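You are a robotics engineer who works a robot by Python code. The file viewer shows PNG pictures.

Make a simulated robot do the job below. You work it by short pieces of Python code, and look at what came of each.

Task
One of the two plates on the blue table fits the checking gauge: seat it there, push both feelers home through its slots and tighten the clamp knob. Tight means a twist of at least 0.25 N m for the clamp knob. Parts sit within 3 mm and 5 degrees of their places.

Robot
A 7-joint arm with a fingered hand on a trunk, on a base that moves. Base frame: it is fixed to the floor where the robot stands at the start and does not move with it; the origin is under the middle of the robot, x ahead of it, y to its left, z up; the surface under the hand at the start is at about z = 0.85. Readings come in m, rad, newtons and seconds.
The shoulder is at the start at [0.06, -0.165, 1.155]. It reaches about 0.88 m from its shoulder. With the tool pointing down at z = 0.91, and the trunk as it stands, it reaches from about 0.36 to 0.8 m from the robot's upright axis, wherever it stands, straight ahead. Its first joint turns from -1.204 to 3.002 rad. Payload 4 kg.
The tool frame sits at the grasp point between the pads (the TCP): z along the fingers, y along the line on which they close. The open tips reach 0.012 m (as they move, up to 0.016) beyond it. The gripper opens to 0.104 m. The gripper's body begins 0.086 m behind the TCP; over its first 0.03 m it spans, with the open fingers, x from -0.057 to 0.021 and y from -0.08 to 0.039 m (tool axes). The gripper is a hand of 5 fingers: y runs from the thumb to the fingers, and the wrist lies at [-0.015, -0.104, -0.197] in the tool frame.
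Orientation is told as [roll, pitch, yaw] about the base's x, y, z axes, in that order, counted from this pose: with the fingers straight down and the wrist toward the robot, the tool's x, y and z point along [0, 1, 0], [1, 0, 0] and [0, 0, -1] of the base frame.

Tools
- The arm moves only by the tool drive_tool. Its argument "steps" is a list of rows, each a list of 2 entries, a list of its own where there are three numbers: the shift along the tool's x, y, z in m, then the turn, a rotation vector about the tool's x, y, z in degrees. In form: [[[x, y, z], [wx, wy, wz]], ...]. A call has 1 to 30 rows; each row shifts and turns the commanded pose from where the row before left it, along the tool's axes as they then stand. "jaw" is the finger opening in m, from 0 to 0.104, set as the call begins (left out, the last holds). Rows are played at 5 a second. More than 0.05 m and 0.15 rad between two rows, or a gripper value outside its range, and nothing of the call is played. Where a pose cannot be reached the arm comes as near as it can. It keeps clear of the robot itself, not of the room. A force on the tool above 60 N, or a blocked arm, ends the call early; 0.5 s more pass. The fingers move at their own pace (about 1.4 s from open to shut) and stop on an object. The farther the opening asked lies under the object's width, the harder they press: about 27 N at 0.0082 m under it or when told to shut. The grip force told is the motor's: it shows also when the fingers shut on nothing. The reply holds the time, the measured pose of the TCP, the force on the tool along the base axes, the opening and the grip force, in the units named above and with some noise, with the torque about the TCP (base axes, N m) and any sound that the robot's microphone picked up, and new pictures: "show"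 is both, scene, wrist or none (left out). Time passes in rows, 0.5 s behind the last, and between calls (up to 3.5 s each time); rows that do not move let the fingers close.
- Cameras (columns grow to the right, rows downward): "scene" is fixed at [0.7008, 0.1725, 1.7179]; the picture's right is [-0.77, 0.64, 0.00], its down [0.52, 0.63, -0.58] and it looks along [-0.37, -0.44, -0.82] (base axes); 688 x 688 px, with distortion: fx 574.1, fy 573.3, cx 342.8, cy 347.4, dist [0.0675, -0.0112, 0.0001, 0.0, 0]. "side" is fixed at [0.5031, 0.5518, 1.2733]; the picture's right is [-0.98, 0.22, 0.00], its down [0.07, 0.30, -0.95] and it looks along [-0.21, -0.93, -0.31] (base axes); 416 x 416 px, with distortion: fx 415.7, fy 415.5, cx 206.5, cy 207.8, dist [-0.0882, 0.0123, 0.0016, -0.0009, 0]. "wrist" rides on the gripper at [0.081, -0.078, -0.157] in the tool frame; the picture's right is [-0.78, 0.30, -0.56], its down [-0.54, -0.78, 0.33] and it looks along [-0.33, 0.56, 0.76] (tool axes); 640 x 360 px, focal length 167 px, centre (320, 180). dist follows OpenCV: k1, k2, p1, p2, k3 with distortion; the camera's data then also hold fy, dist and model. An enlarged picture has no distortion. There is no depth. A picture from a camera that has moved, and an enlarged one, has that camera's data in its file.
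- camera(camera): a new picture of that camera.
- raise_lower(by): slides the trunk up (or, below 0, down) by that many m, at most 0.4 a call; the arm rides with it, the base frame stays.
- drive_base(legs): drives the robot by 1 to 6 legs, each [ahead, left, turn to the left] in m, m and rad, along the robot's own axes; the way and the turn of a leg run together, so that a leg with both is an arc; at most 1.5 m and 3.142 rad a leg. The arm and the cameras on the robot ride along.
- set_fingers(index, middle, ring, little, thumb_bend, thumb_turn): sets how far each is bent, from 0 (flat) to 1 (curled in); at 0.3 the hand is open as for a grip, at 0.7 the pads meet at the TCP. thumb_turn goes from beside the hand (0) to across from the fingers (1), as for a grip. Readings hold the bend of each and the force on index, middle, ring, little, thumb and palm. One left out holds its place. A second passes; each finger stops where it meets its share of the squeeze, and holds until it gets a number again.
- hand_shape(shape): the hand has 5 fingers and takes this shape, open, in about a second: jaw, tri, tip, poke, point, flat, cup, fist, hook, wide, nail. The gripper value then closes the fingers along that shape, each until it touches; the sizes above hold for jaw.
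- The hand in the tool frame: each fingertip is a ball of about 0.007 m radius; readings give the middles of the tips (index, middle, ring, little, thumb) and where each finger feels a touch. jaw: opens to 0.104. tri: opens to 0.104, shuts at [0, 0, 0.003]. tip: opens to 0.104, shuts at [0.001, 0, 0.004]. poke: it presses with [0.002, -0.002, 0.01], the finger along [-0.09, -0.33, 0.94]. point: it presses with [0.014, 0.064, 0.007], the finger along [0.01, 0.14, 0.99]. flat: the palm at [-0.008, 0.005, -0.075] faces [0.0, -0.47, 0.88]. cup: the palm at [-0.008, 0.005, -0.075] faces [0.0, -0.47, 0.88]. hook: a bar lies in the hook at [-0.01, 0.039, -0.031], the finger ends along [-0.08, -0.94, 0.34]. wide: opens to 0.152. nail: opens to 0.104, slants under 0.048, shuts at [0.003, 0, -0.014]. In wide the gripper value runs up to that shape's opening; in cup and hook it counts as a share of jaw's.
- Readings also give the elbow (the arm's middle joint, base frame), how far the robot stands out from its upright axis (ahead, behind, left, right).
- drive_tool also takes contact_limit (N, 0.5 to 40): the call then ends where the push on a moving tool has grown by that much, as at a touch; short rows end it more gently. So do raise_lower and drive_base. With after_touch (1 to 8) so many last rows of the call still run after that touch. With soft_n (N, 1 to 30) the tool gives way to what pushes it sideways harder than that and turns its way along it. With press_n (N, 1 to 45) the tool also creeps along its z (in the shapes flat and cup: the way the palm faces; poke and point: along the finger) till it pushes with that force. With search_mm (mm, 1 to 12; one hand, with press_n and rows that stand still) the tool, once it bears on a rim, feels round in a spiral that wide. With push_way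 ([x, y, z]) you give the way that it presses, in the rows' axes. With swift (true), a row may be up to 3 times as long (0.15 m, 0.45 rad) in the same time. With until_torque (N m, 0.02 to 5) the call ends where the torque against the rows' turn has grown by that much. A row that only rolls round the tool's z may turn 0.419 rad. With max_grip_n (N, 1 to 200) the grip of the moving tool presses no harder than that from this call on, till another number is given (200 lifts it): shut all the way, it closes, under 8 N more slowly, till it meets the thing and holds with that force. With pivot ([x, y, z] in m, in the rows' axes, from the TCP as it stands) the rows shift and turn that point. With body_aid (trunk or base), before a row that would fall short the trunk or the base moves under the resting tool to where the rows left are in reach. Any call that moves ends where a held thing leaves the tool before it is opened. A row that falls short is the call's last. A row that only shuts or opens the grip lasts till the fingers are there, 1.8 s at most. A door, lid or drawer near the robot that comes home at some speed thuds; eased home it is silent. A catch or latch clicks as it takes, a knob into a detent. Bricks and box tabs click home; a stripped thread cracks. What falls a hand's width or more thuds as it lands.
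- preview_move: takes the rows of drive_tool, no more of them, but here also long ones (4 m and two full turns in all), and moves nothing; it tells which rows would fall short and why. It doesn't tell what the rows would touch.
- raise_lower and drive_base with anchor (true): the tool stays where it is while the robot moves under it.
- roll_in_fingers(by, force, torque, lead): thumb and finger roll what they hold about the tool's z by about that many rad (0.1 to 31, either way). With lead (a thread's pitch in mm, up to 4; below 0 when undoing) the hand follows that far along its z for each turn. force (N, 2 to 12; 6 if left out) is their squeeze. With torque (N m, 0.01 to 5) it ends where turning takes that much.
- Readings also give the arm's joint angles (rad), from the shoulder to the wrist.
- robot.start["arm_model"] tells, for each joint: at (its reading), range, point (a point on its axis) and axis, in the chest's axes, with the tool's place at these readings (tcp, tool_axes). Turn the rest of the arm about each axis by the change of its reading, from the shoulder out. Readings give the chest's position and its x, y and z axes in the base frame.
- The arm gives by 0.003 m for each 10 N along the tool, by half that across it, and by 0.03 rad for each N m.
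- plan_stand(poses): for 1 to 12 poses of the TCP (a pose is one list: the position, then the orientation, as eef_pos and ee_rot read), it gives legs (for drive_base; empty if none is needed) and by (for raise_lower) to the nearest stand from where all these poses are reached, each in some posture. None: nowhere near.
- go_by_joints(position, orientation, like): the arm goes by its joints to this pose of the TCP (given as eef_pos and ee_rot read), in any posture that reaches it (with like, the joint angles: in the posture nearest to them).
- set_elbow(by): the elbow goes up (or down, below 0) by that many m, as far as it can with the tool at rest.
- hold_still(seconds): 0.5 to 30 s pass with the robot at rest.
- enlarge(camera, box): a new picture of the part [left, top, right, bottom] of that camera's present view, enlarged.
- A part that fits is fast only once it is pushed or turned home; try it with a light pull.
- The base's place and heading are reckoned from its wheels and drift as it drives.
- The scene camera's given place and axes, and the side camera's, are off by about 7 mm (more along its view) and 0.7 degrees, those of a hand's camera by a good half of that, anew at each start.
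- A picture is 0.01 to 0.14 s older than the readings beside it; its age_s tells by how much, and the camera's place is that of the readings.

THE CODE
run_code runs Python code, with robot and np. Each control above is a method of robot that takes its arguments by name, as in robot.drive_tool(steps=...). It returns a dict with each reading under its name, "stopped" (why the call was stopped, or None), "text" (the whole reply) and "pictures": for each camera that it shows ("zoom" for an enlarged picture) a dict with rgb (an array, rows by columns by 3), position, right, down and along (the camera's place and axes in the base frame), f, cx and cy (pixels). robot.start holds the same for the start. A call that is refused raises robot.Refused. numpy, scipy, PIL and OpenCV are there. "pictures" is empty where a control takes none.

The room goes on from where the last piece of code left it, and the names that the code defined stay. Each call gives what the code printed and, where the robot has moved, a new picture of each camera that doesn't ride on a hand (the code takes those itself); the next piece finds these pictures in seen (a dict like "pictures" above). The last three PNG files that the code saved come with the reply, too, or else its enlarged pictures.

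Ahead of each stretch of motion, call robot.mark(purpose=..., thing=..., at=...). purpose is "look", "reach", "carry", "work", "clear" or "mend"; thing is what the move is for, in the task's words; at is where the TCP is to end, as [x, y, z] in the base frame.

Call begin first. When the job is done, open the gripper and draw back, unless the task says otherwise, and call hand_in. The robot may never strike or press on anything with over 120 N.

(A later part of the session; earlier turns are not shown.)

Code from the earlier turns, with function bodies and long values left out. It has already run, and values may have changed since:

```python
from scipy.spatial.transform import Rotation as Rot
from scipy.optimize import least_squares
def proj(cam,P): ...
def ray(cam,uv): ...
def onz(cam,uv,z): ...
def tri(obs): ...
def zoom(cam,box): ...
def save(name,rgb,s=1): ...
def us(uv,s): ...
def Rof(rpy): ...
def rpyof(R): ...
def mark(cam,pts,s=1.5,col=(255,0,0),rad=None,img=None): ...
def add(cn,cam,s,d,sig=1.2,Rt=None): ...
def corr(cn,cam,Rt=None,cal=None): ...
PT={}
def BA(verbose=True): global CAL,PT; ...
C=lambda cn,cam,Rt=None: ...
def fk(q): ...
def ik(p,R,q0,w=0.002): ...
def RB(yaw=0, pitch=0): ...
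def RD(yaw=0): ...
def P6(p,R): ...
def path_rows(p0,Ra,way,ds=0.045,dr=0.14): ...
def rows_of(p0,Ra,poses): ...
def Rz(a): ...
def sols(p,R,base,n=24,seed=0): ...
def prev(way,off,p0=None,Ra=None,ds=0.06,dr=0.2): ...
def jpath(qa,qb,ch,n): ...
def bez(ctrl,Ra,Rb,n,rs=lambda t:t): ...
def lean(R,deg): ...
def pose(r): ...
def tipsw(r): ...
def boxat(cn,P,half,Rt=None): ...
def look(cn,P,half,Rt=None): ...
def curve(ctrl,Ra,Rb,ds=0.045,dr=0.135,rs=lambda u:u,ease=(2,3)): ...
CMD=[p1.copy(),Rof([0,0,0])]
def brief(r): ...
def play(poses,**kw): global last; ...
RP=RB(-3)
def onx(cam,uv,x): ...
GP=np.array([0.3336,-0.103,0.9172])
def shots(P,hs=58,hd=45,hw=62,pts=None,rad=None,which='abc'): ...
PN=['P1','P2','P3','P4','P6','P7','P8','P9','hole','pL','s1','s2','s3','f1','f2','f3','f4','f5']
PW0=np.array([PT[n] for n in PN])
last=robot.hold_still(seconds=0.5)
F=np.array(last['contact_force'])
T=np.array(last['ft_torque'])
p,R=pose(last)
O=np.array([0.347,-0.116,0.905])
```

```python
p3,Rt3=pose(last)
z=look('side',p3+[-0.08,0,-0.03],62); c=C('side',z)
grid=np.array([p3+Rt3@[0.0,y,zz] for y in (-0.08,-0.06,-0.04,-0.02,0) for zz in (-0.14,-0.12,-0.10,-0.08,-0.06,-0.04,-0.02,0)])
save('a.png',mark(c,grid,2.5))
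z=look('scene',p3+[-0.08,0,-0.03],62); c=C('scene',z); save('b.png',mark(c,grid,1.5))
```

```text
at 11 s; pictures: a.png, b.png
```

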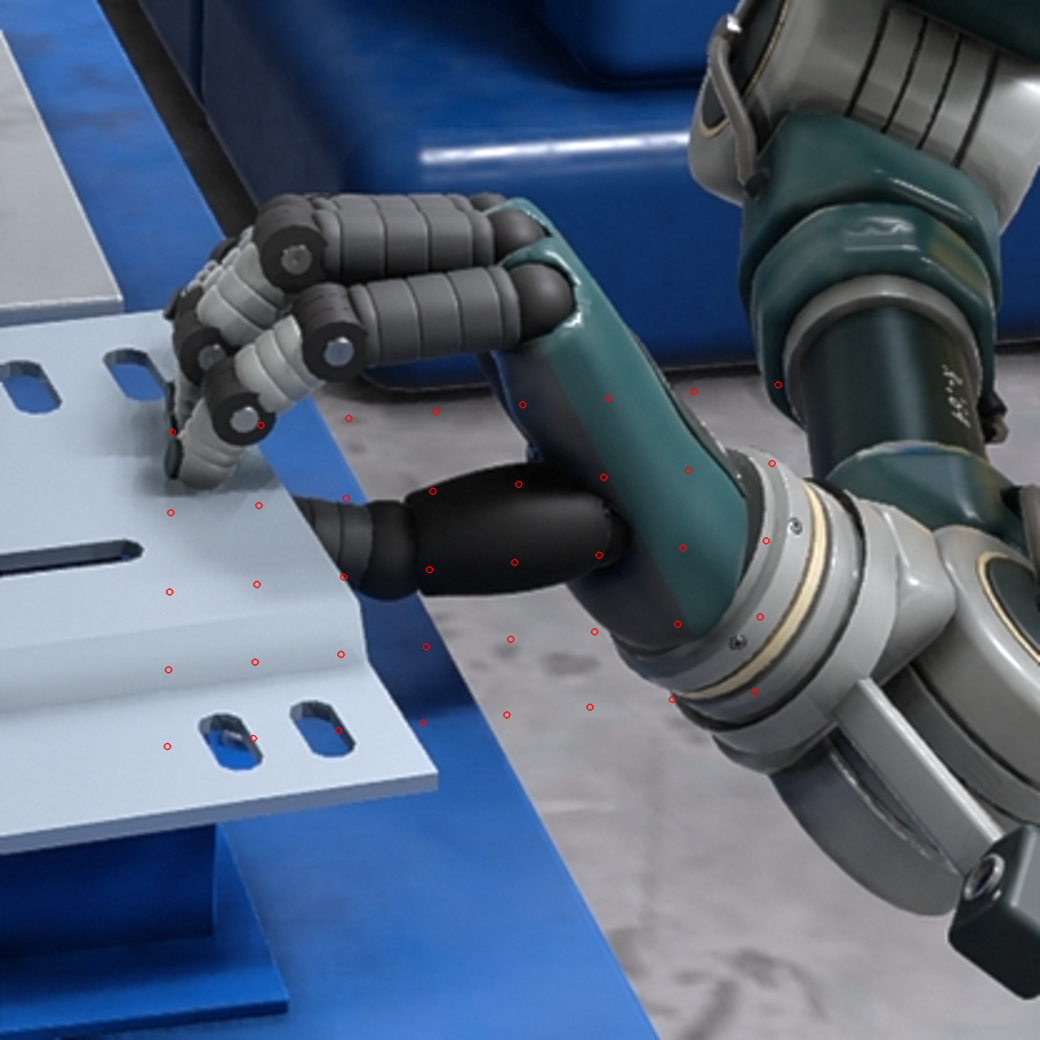

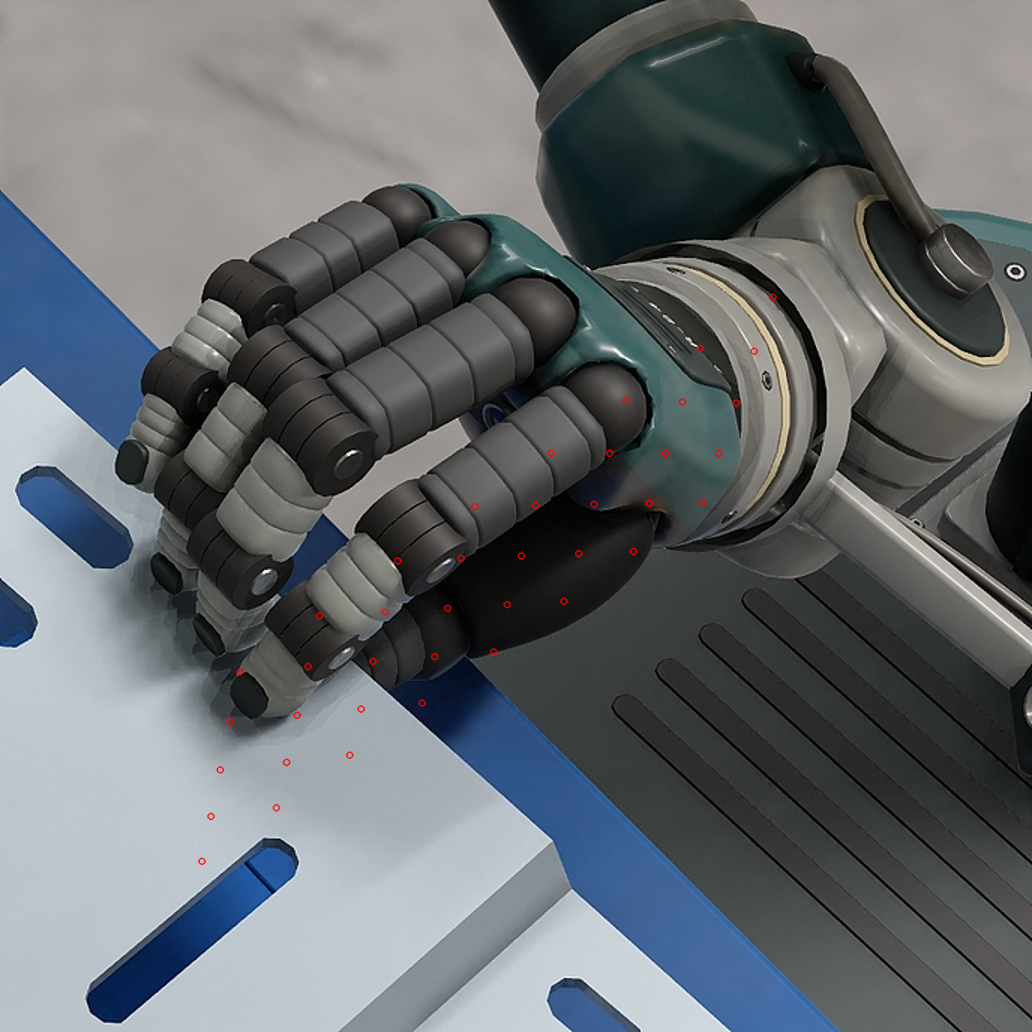

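```python
z=look('wrist',[0.32,-0.10,0.9],34,Rt3); c=C('wrist',z,Rt3)
grid=np.array([p3+Rt3@[0.009,y,zz] for y in (-0.04,-0.03,-0.02) for zz in (-0.06,-0.04,-0.02,0)])
im=mark(dict(c,rgb=np.clip((c['rgb']/255.)**0.55*255,0,255).astype(np.uint8)),grid,2); save('a.png',mark(c,tipsw(last),2,rad=0.007,img=im,col=(0,255,0)))
print(np.round(proj(c,grid)*2)); cth=c
```

```text
[[813. 506.]
 [650. 520.]
 [520. 531.]
 [414. 540.]
 [848. 367.]
 [687. 395.]
 [558. 418.]
 [452. 437.]
 [879. 240.]
 [721. 281.]
 [594. 314.]
 [488. 341.]]
at 11 s; pictures: a.png
```

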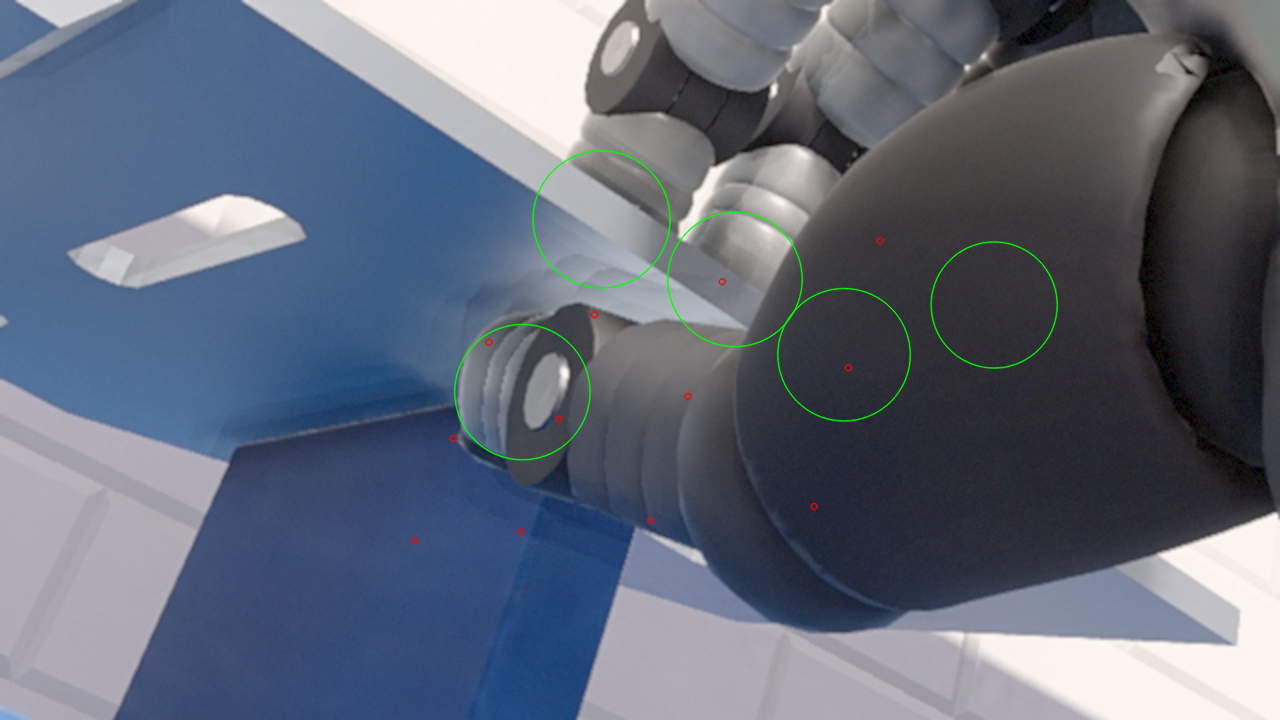

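```python
robot.mark(purpose='reach',thing='plate',at=[0.352,-0.1015,0.9222])
last=robot.set_fingers(index=0.735,middle=0.735,ring=0.735,thumb_bend=0.565); brief(last)
CMD[0],CMD[1]=pose(last)[0],RP
GP=np.array([0.3520,-0.1014,0.9222])
play(curve([CMD[0],GP],CMD[1],RP,ds=0.008,ease=(1,1)),contact_limit=4)
print(tipsw(last))
if last['stopped'] is None:
    last=robot.set_fingers(index=0.80,middle=0.795,ring=0.783,thumb_bend=0.685); brief(last); print(last['touch'] if 'touch' in last else None); print(tipsw(last))
S=shots([0.39,-0.085,0.91],hs=85,hd=62,pts=PW0)
```

```text
clock: 12.3
eef_pos: [0.3353, -0.1014, 0.9164]
ee_rot: [-0.57, -1.57, 0.519]
contact_force: [-0.2, 0.2, -0.1]
mean force: [0.51, -0.01, 1.65]
ft_torque: [-0.01, 0.0, -0.04]
grip_width: 0.0141
grip_force: 0.1
shape: fingers
bend: [0.73, 0.73, 0.73, 0.72, 0.58, 1.0]
finger forces: [0.0, 0.0, 0.0, 0.1, 0.1, 0.1]
fingertips: [[0.0058, -0.0001, 0.0003], [-0.01, 0.001, -0.0025], [-0.0265, -0.0009, -0.0046], [-0.0404, 0.0059, -0.0147], [-0.0004, -0.0277, 0.0027]]
joint angles: [0.323, 0.344, -1.25, 1.742, -1.834, -1.361, 1.792]
elbow: [0.0199, -0.4032, 0.8488]
trunk travel left (down, up): [-0.65, 0.26]
stopped: None | err mm [-0.2 -0.7  0. ] deg [-0.03  0.1  -0.09]
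clock: 13.6
eef_pos: [0.3518, -0.1021, 0.9222]
ee_rot: [-0.32, -1.569, 0.266]
contact_force: [0.4, 0.6, 0.6]
ft_torque: [-0.01, -0.01, 0.0]
grip_width: 0.0141
grip_force: 0.8
shape: fingers
bend: [0.73, 0.73, 0.73, 0.72, 0.58, 1.0]
finger forces: [0.0, 0.0, 0.1, 0.0, 0.2, 0.0]
fingertips: [[0.0058, -0.0001, 0.0003], [-0.01, 0.001, -0.0025], [-0.0265, -0.0009, -0.0046], [-0.0404, 0.0059, -0.0147], [0.0009, -0.0286, 0.0043]]
joint angles: [0.349, 0.337, -1.23, 1.726, -1.81, -1.339, 1.799]
elbow: [0.0281, -0.399, 0.8509]
joints allow a turn about the tool's z of: [1.745, -4.538]
trunk travel left (down, up): [-0.65, 0.26]
[[ 0.3524 -0.0963  0.9221]
 [ 0.3488 -0.112   0.9232]
 [ 0.3458 -0.1283  0.9213]
 [ 0.335  -0.1416  0.9281]
 [ 0.3561 -0.1014  0.8936]]
clock: 14.9
eef_pos: [0.3519, -0.1016, 0.9217]
ee_rot: [-0.708, -1.559, 0.654]
contact_force: [1.5, 1.1, -0.1]
mean force: [-0.38, 0.37, -0.46]
ft_torque: [-0.25, 0.37, 0.06]
grip_width: 0.0062
grip_force: 23.1
shape: fingers
bend: [0.78, 0.79, 0.78, 0.72, 0.7, 1.0]
finger forces: [6.8, 7.5, 7.4, 0.1, 25.5, 0.0]
fingertips: [[0.0045, -0.0082, -0.0102], [-0.0106, -0.0074, -0.014], [-0.0255, -0.0081, -0.0166], [-0.0404, 0.0059, -0.0147], [-0.0011, -0.0212, 0.006]]
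touch: [[0.0044, -0.0139, -0.0106], [-0.0132, -0.0143, -0.0093], [-0.0278, -0.0146, -0.0104], -, [-0.0014, -0.0176, 0.005]]
joint angles: [0.347, 0.34, -1.23, 1.733, -1.805, -1.332, 1.791]
elbow: [0.0279, -0.4028, 0.8508]
trunk travel left (down, up): [-0.65, 0.26]
[[0.0044, -0.0139, -0.0106], [-0.0132, -0.0143, -0.0093], [-0.0278, -0.0146, -0.0104], None, [-0.0014, -0.0176, 0.005]]
[[ 0.3419 -0.0966  0.9136]
 [ 0.3373 -0.1115  0.9145]
 [ 0.3339 -0.1262  0.9139]
 [ 0.3351 -0.1411  0.928 ]
 [ 0.3576 -0.1032  0.9005]]
at 15 s; pictures: scene, side, a.png, b.png, c.png
```

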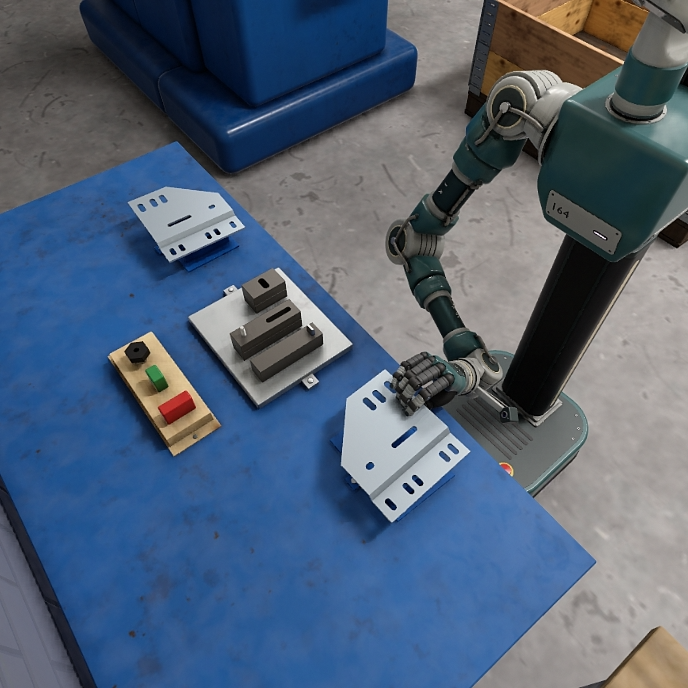

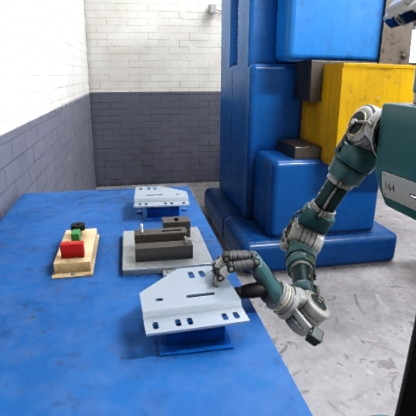

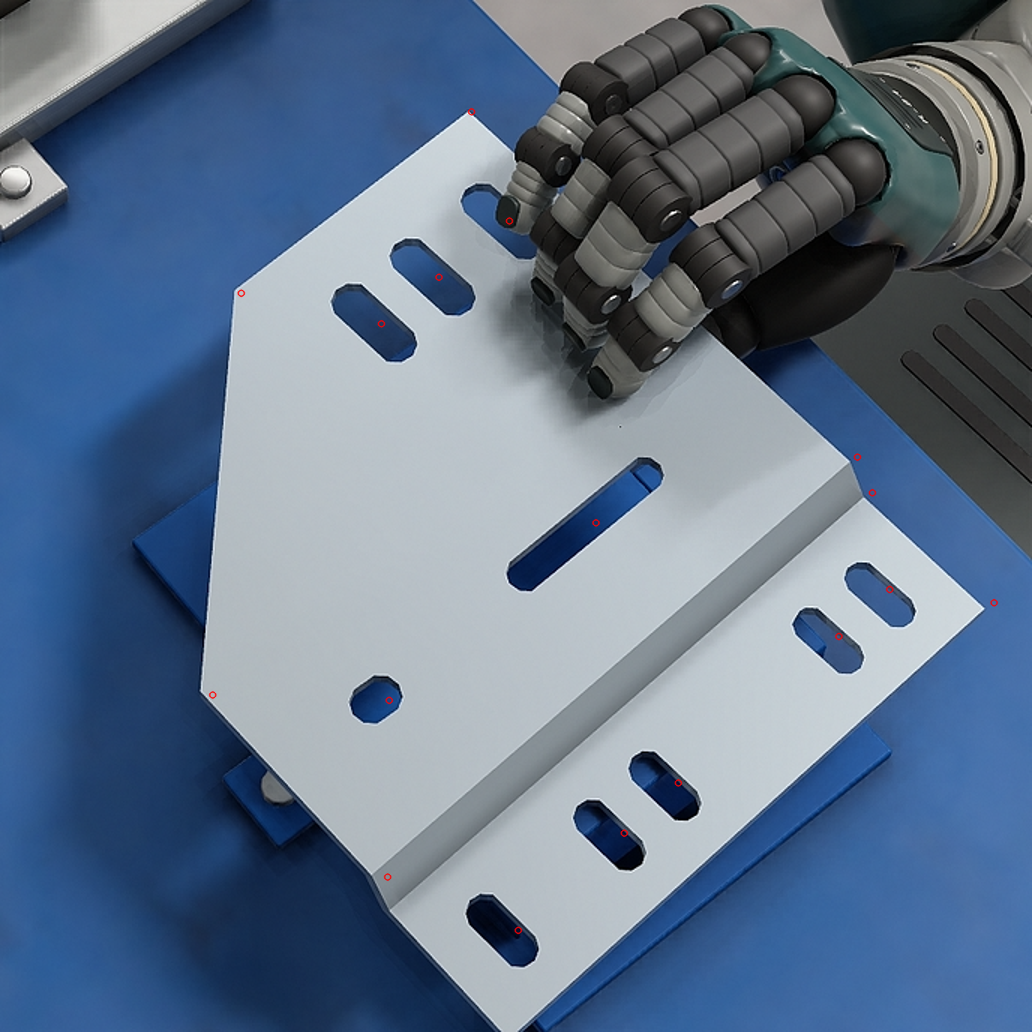

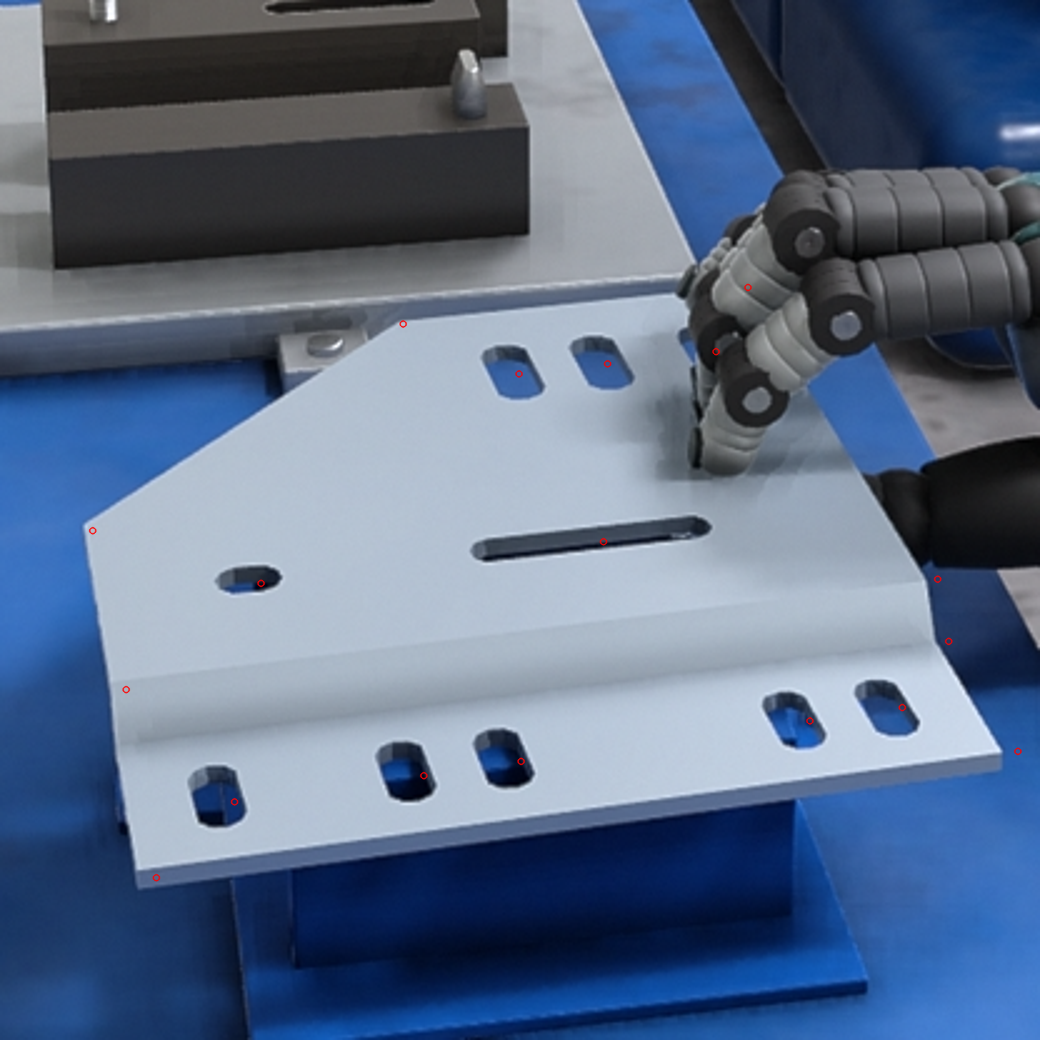

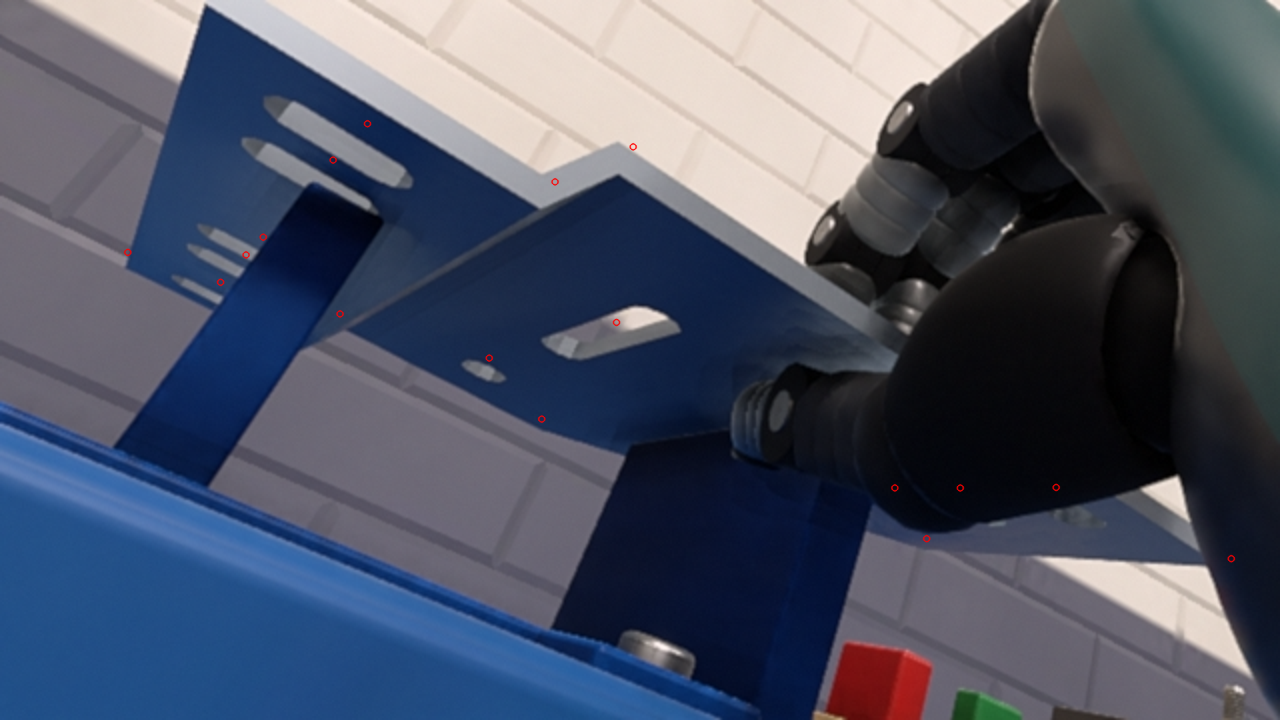

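```python
robot.mark(purpose='carry',thing='plate',at=[0.353,-0.101,0.945])
tg=GP+[0.0,0.001,0.022]
ps=curve([CMD[0],tg],CMD[1],RP,ds=0.006,ease=(2,1))
play(ps+[ps[-1]]*2); print(last['touch'])
p,R=pose(last)
S=shots([0.39,-0.085,0.93],hs=88,hd=62,pts=PW0+[0.002,0,0.022])
```

```text
stopped: None | err mm [-0.3 -0.3  0.1] deg [-0.    0.05 -0.38]
clock: 17.2
eef_pos: [0.3517, -0.1007, 0.9443]
ee_rot: [-0.064, -1.57, 0.005]
contact_force: [-0.3, 0.0, -8.5]
mean force: [0.34, -0.01, -7.95]
ft_torque: [-0.18, 0.33, -0.02]
grip_width: 0.0093
grip_force: 21.0
shape: fingers
bend: [0.79, 0.78, 0.77, 0.72, 0.69, 1.0]
finger forces: [5.9, 2.5, 8.3, 0.1, 25.3, 0.1]
fingertips: [[0.005, -0.0102, -0.0141], [-0.0098, -0.0063, -0.0131], [-0.0252, -0.0053, -0.0123], [-0.0404, 0.0059, -0.0147], [-0.0023, -0.0242, 0.0046]]
touch: [[0.0039, -0.0142, -0.0141], [-0.0128, -0.0124, -0.0084], [-0.0287, -0.0099, -0.0104], -, [-0.002, -0.0195, 0.0055]]
joint angles: [0.354, 0.335, -1.211, 1.785, -1.787, -1.312, 1.735]
elbow: [0.0306, -0.3991, 0.8513]
joints allow a turn about the tool's z of: [1.92, -4.538]
trunk travel left (down, up): [-0.65, 0.26]
[[0.0039, -0.0142, -0.0141], [-0.0128, -0.0124, -0.0084], [-0.0287, -0.0099, -0.0104], None, [-0.002, -0.0195, 0.0055]]
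at 17 s; pictures: scene, side, a.png, b.png, c.png
```

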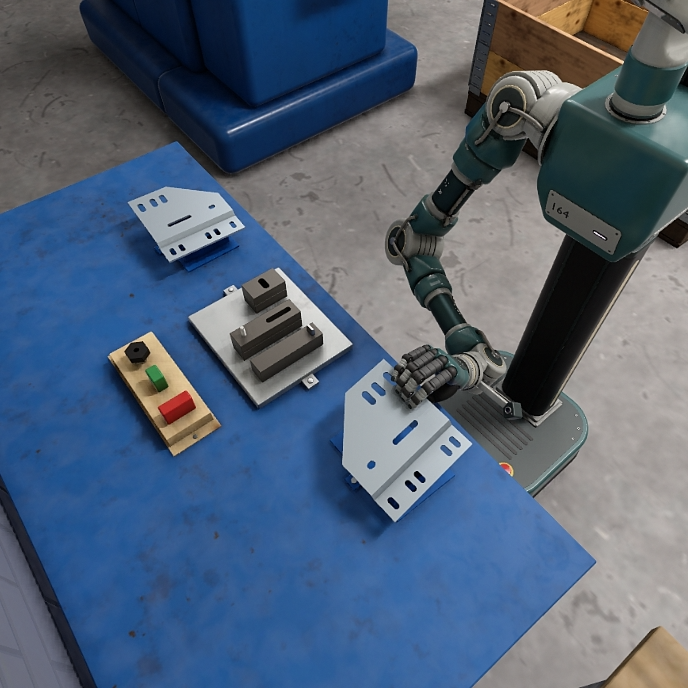

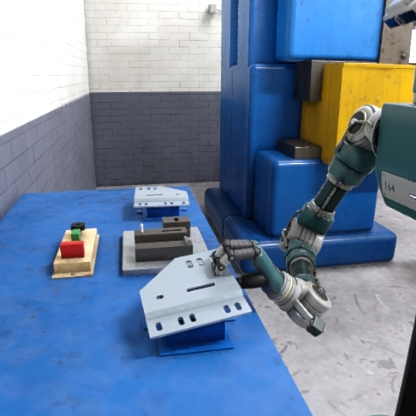

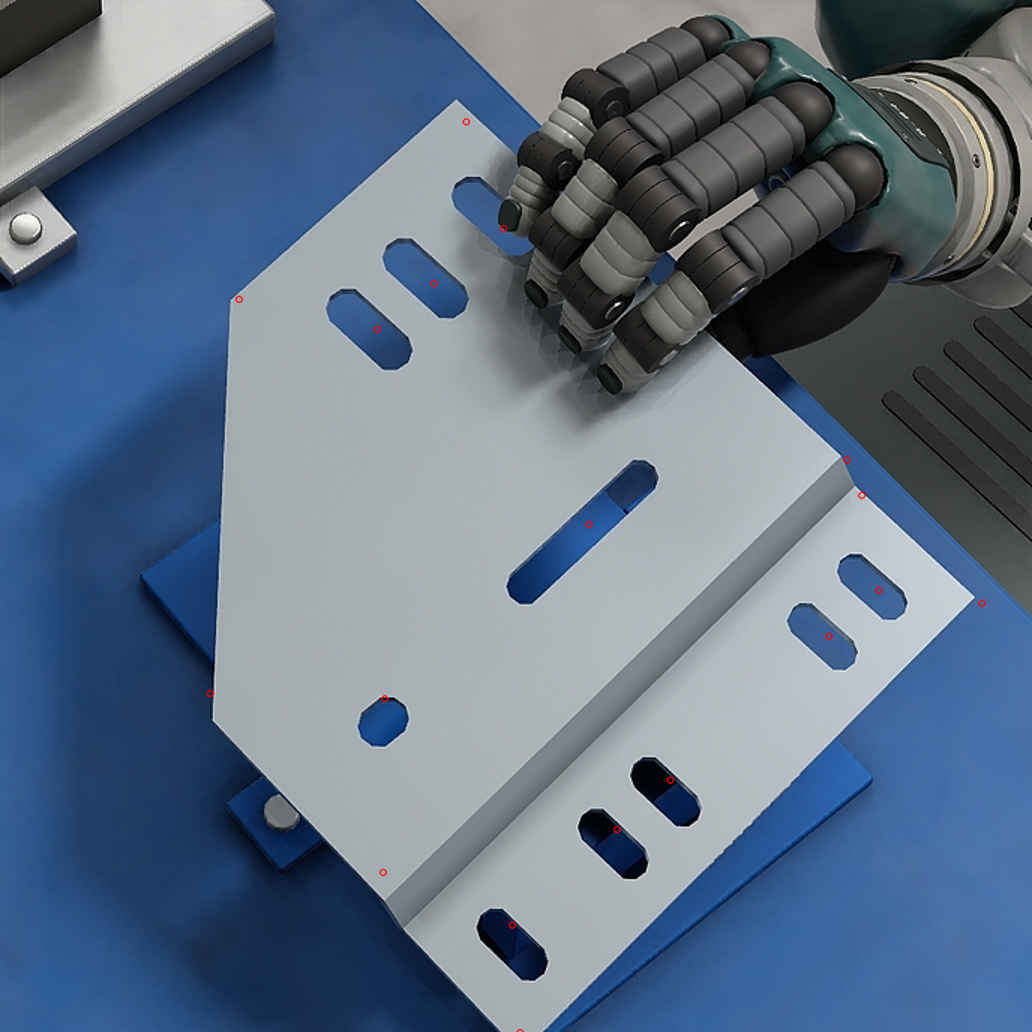

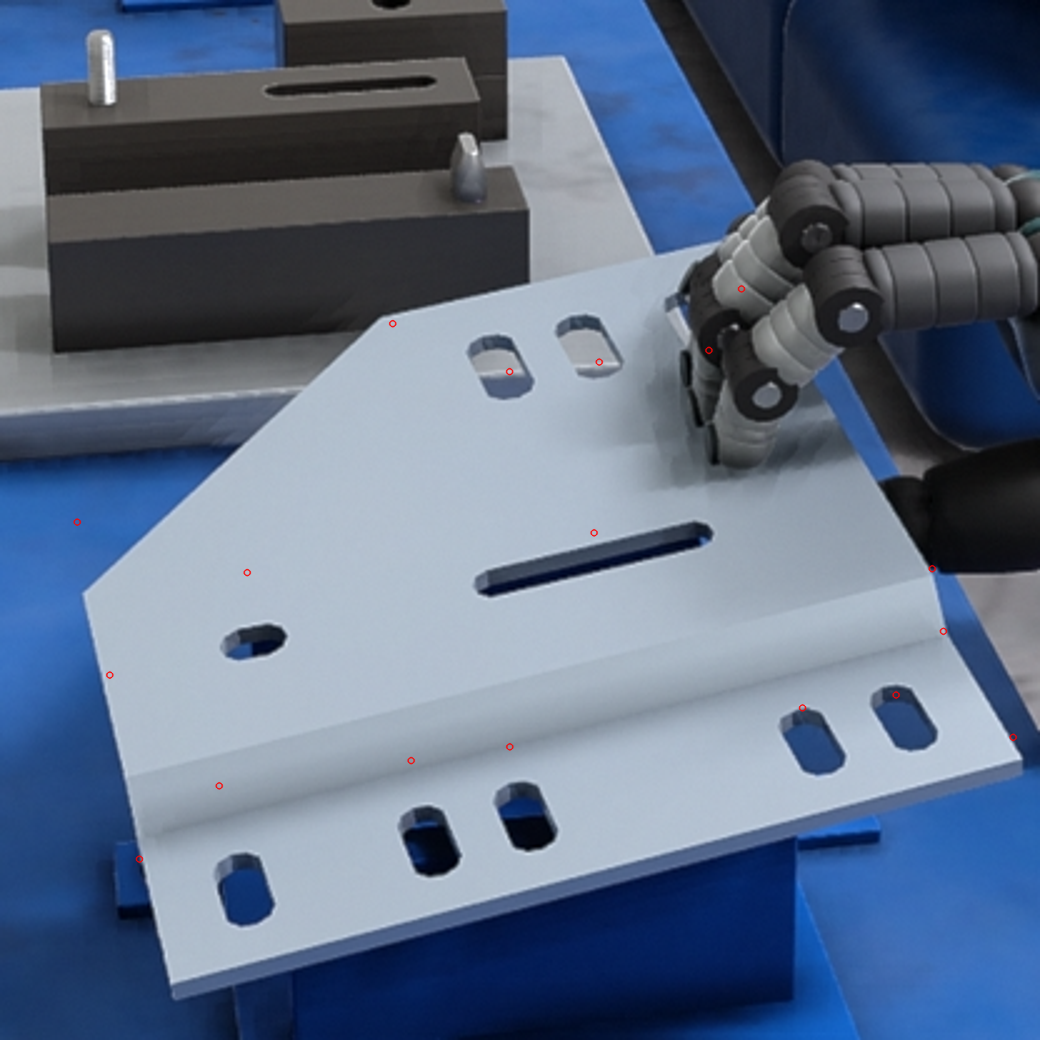

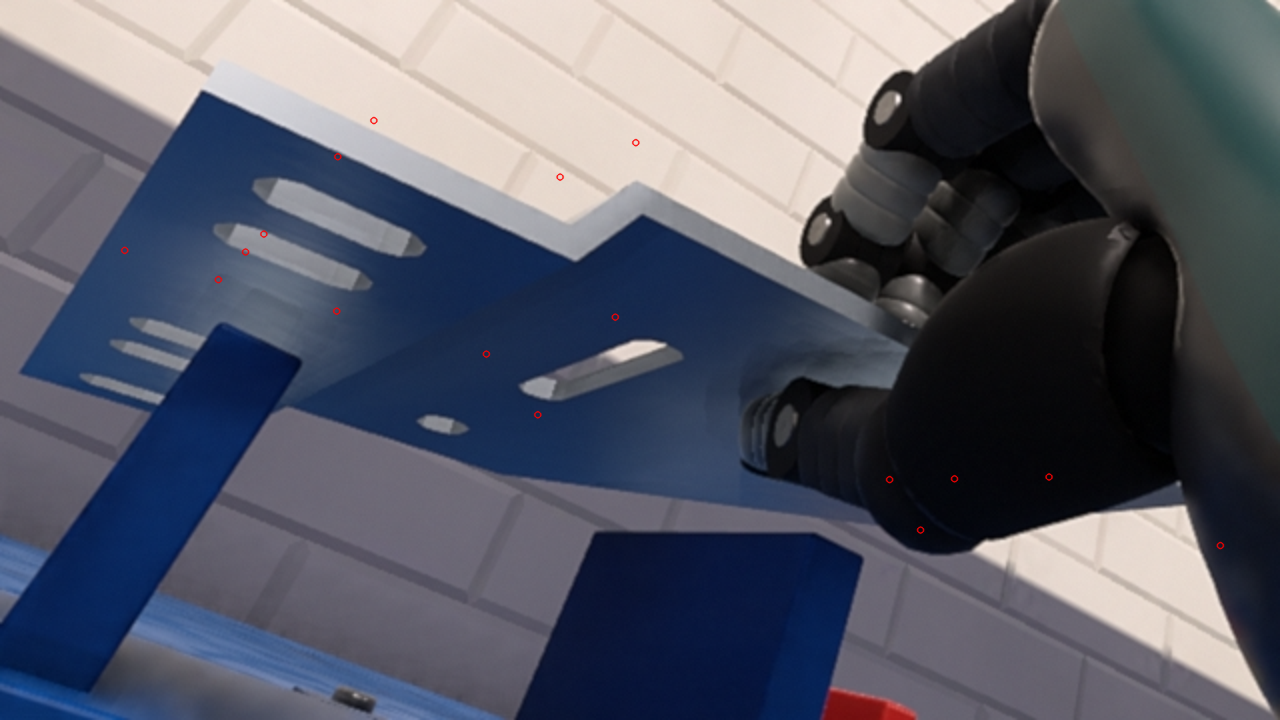

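```python
# plate model in its own frame (origin: stud hole, top face)
def fit2d(A,B):
    a=A[:,:2]-A[:,:2].mean(0); b=B[:,:2]-B[:,:2].mean(0)
    return np.arctan2((a[:,0]*b[:,1]-a[:,1]*b[:,0]).sum(),(a*b).sum())
yp=np.mean([np.arctan2(*(PT[a]-PT[b])[[1,0]]) for a,b in [('P6','P7'),('f5','f1'),('P4','P9'),('hole','pL')]])
PM={n:Rz(-yp)@(PT[n]-PT['hole']) for n in PN}
for n in PM: PM[n][2]=0 if PM[n][2]>-0.005 else -0.0101
print(np.degrees(yp)); print({n:np.round(PM[n]*1000,1).tolist() for n in PM})
# gauge frame from stud, pin, slots
ga=['stud','pin','Lsl','Ssl']; pa=['hole','f2','pL','s2']
yg=fit2d(np.array([PM[n] for n in pa]),np.array([PT[n] for n in ga]))
og=np.mean([PT[g]-Rz(yg)@PM[a] for g,a in zip(ga,pa)],0); og[2]=0.9140
print('gauge',np.degrees(yg),og,[np.round((PT[g]-og-Rz(yg)@PM[a])[:2]*1000,2) for g,a in zip(ga,pa)])
print('block edges yaw',[np.degrees(np.arctan2(*(PT[a]-PT[b])[[1,0]])) for a,b in [('B1','B2'),('B4','B3'),('C1','C2'),('C4','C3')]])
print({n:np.round(Rz(-yg)@(PT[n]-og)*1000,1).tolist() for n in ['A1','A2','A3','A4','B1','B2','B3','C1','C2','C3']})
def fitplate(views,x0=None):
    def f(x):
        R=Rot.from_rotvec(x[3:]).as_matrix(); r=[]
        for cam,s,d in views:
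            for n,uv in d.items(): r.append((proj(cam,x[:3]+R@PM[n])[0]-us(uv,s))*s)
        return np.concatenate(r)
    s=least_squares(f,np.r_[0.45,-0.2,0.93,0,0,0] if x0 is None else x0,x_scale=0.001)
    print('rms px',np.sqrt(np.mean(s.fun**2)),'origin',s.x[:3],'rot deg',np.degrees(s.x[3:]))
    return s.x[:3],Rot.from_rotvec(s.x[3:]).as_matrix()
o,Rp=fitplate([(S['scene'],1.5,{'P1':(457,99),'P2':(231,299),'P3':(213,720),'P7':(975,597),'P9':(840,457),'hole':(383,721),'pL':(582,532),'s2':(426,278),'s3':(369,329),'f1':(872,586),'f2':(822,636),'f3':(665,791),'f4':(613,844),'f5':(511,944)}),
 (S['side'],2.5,{'P2':(382,318),'P3':(83,592),'P6':(172,986),'P7':(1021,759),'P9':(932,575),'hole':(253,641),'pL':(594,559),'s2':(589,346),'s3':(500,366),'f1':(904,717),'f2':(812,741),'f3':(526,816),'f4':(429,841),'f5':(244,888)})])
p,R=pose(last); IN=(R.T@(o-p),R.T@Rp)
print('tips in plate frame',np.round((tipsw(last)-o)@Rp*1000,1))
print('underside over far end of flange rib',o+Rp@[0.0,0.05,-0.0141])
```

```text
1.9032437264091437
{'P1': [-135.0, -109.7, 0.0], 'P2': [-49.8, -109.5, 0.0], 'P3': [31.2, -30.1, 0.0], 'P4': [31.0, 32.2, 0.0], 'P6': [31.1, 80.2, -10.1], 'P7': [-135.0, 80.2, -10.1], 'P8': [-135.3, 38.9, -10.1], 'P9': [-134.9, 32.0, 0.0], 'hole': [0.0, 0.0, 0.0], 'pL': [-72.1, 0.1, 0.0], 's1': [-118.2, -77.9, 0.0], 's2': [-92.1, -78.0, 0.0], 's3': [-71.1, -78.0, 0.0], 'f1': [-118.2, 60.1, -10.1], 'f2': [-99.1, 60.2, -10.1], 'f3': [-41.2, 60.1, -10.1], 'f4': [-22.1, 60.2, -10.1], 'f5': [14.1, 60.3, -10.1]}
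gauge -2.0935614232319657 [ 0.4563 -0.3936  0.914 ] [array([-0.01,  0.28]), array([0.12, 0.12]), array([ 0.02, -0.4 ]), array([-0.13,  0.  ])]
block edges yaw [np.float64(-2.2708399798177874), np.float64(-2.1837473428567966), np.float64(-1.995411659121175), np.float64(-2.3131002101591496)]
{'A1': [-57.2, -99.4, -4.1], 'A2': [-127.0, -99.3, -4.1], 'A3': [-127.0, -57.9, -4.1], 'A4': [-57.6, -58.2, -4.2], 'B1': [17.8, -17.8, -4.1], 'B2': [-107.8, -17.4, -4.0], 'B3': [-108.2, 17.9, -4.1], 'C1': [17.5, 44.7, -14.4], 'C2': [-113.8, 44.5, -14.6], 'C3': [-113.9, 75.4, -14.6]}
rms px 0.782774703710308 origin [ 0.448  -0.0696  0.915 ] rot deg [-6.3115  6.9685  3.1104]
tips in plate frame [[-112.6  -20.4    3. ]
 [-113.7  -35.6    5.2]
 [-114.7  -51.     4.4]
 [-120.   -66.9   13.4]
 [ -93.2  -28.4   -9.6]]
underside over far end of flange rib [ 0.4433 -0.0216  0.8958]
at 17 s; pictures: none, as the robot has not moved
```

```python
def Ry(d): return Rot.from_euler('y',d,degrees=True).as_matrix()
def tool_for(o,Rp,IN):
    R=Rp@IN[1].T; return o-R@IN[0],R
ph,Rh=tool_for(np.r_[og[:2],0.945],Rz(yg)@Ry(7),IN)
print(ph,Rh[:,2],Rh[:,1])
CMD[0],CMD[1]=pose(last)
ps=curve([CMD[0],CMD[0]+[0,-0.01,0.045],ph+[0,0.2,0.012],ph+[0,0.05,0.008],ph],CMD[1],Rh,ds=0.024,ease=(4,5),rs=lambda u:u/0.7)
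for p,R in ps[::2]:
    oo=p+R@IN[0]; RR=R@IN[1]; print(np.round(p,3),'hole',np.round(oo,3),'P6 under',np.round(oo+RR@(PM['P6']-[0,0,0.004]),3),'P3 under',np.round(oo+RR@(PM['P3']-[0,0,0.004]),3))
pe,Re=tool_for(np.r_[og[:2],0.914],Rz(yg)@Ry(7),IN)
pv=robot.preview_move(steps=rows_of(CMD[0],CMD[1],ps+[(pe-[0,0,0.013],Re),(pe-[0.07,-0.01,0.013],Re)]))['text']; print(len(ps),pv)
if pv.startswith('every'):
    robot.mark(purpose='carry',thing='plate',at=(pe-[0,0,0.013]).tolist())
    play(ps+[ps[-1]]*2); print(last['touch'])
    p,R=pose(last); oo=p+R@IN[0]; RR=R@IN[1]
    S=shots([0.40,-0.405,0.94],hs=70,hd=48,pts=np.array([oo+RR@PM[n] for n in PN]))
```

```text
[ 0.3573 -0.4181  0.9711] [ 0.9878 -0.1552 -0.0107] [-0.0059 -0.1062  0.9943]
[ 0.352 -0.102  0.949] hole [ 0.448 -0.071  0.919] P6 under [0.473 0.008 0.893] P3 under [ 0.48  -0.1    0.915]
[ 0.352 -0.118  0.964] hole [ 0.449 -0.087  0.936] P6 under [ 0.474 -0.008  0.91 ] P3 under [ 0.481 -0.117  0.931]
[ 0.354 -0.157  0.976] hole [ 0.451 -0.128  0.947] P6 under [ 0.477 -0.048  0.924] P3 under [ 0.482 -0.157  0.942]
[ 0.355 -0.202  0.98 ] hole [ 0.453 -0.174  0.952] P6 under [ 0.481 -0.095  0.93 ] P3 under [ 0.483 -0.204  0.946]
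[ 0.356 -0.248  0.981] hole [ 0.454 -0.221  0.953] P6 under [ 0.484 -0.142  0.933] P3 under [ 0.484 -0.252  0.947]
[ 0.357 -0.293  0.98 ] hole [ 0.455 -0.268  0.953] P6 under [ 0.486 -0.189  0.934] P3 under [ 0.485 -0.299  0.946]
[ 0.357 -0.339  0.978] hole [ 0.456 -0.314  0.952] P6 under [ 0.488 -0.235  0.934] P3 under [ 0.485 -0.345  0.944]
[ 0.357 -0.38   0.975] hole [ 0.456 -0.356  0.949] P6 under [ 0.488 -0.277  0.931] P3 under [ 0.486 -0.387  0.941]
[ 0.357 -0.407  0.973] hole [ 0.456 -0.382  0.947] P6 under [ 0.488 -0.303  0.929] P3 under [ 0.486 -0.414  0.939]
[ 0.357 -0.418  0.971] hole [ 0.456 -0.394  0.945] P6 under [ 0.488 -0.315  0.927] P3 under [ 0.486 -0.425  0.937]
19 every row is in reach
fingertips at the last pose, as now bent (base frame): [[0.275, -0.401, 0.917], [0.274, -0.416, 0.92], [0.271, -0.431, 0.918], [0.267, -0.447, 0.928], [0.293, -0.409, 0.903]]
stopped: None | err mm [-0.1  1.1 -1. ] deg [0.01 0.04 0.31]
clock: 22.1
eef_pos: [0.3572, -0.417, 0.9701]
ee_rot: [1.463, -1.464, -1.614]
contact_force: [-0.3, 1.1, -7.4]
mean force: [-0.52, -0.17, -8.79]
ft_torque: [-0.15, 0.37, 0.0]
grip_width: 0.0087
grip_force: 21.4
shape: fingers
bend: [0.8, 0.79, 0.77, 0.72, 0.69, 1.0]
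finger forces: [5.3, 3.0, 8.8, 0.2, 26.0, 0.0]
fingertips: [[0.0034, -0.011, -0.0133], [-0.01, -0.0074, -0.0134], [-0.0257, -0.0075, -0.0144], [-0.0404, 0.0059, -0.0147], [-0.0032, -0.0249, 0.0045]]
touch: [[0.0041, -0.0155, -0.0133], [-0.0126, -0.0147, -0.0097], [-0.0279, -0.0125, -0.0111], -, [-0.0033, -0.0212, 0.0049]]
joint angles: [0.188, 1.1, -0.925, 2.005, -1.536, -1.415, 2.281]
elbow: [-0.0463, -0.6017, 0.9948]
joints allow a turn about the tool's z of: [3.316, -1.92]
trunk travel left (down, up): [-0.65, 0.26]
[[0.0041, -0.0155, -0.0133], [-0.0126, -0.0147, -0.0097], [-0.0279, -0.0125, -0.0111], None, [-0.0033, -0.0212, 0.0049]]
at 22 s; pictures: scene, side, a.png, b.png, c.png
```

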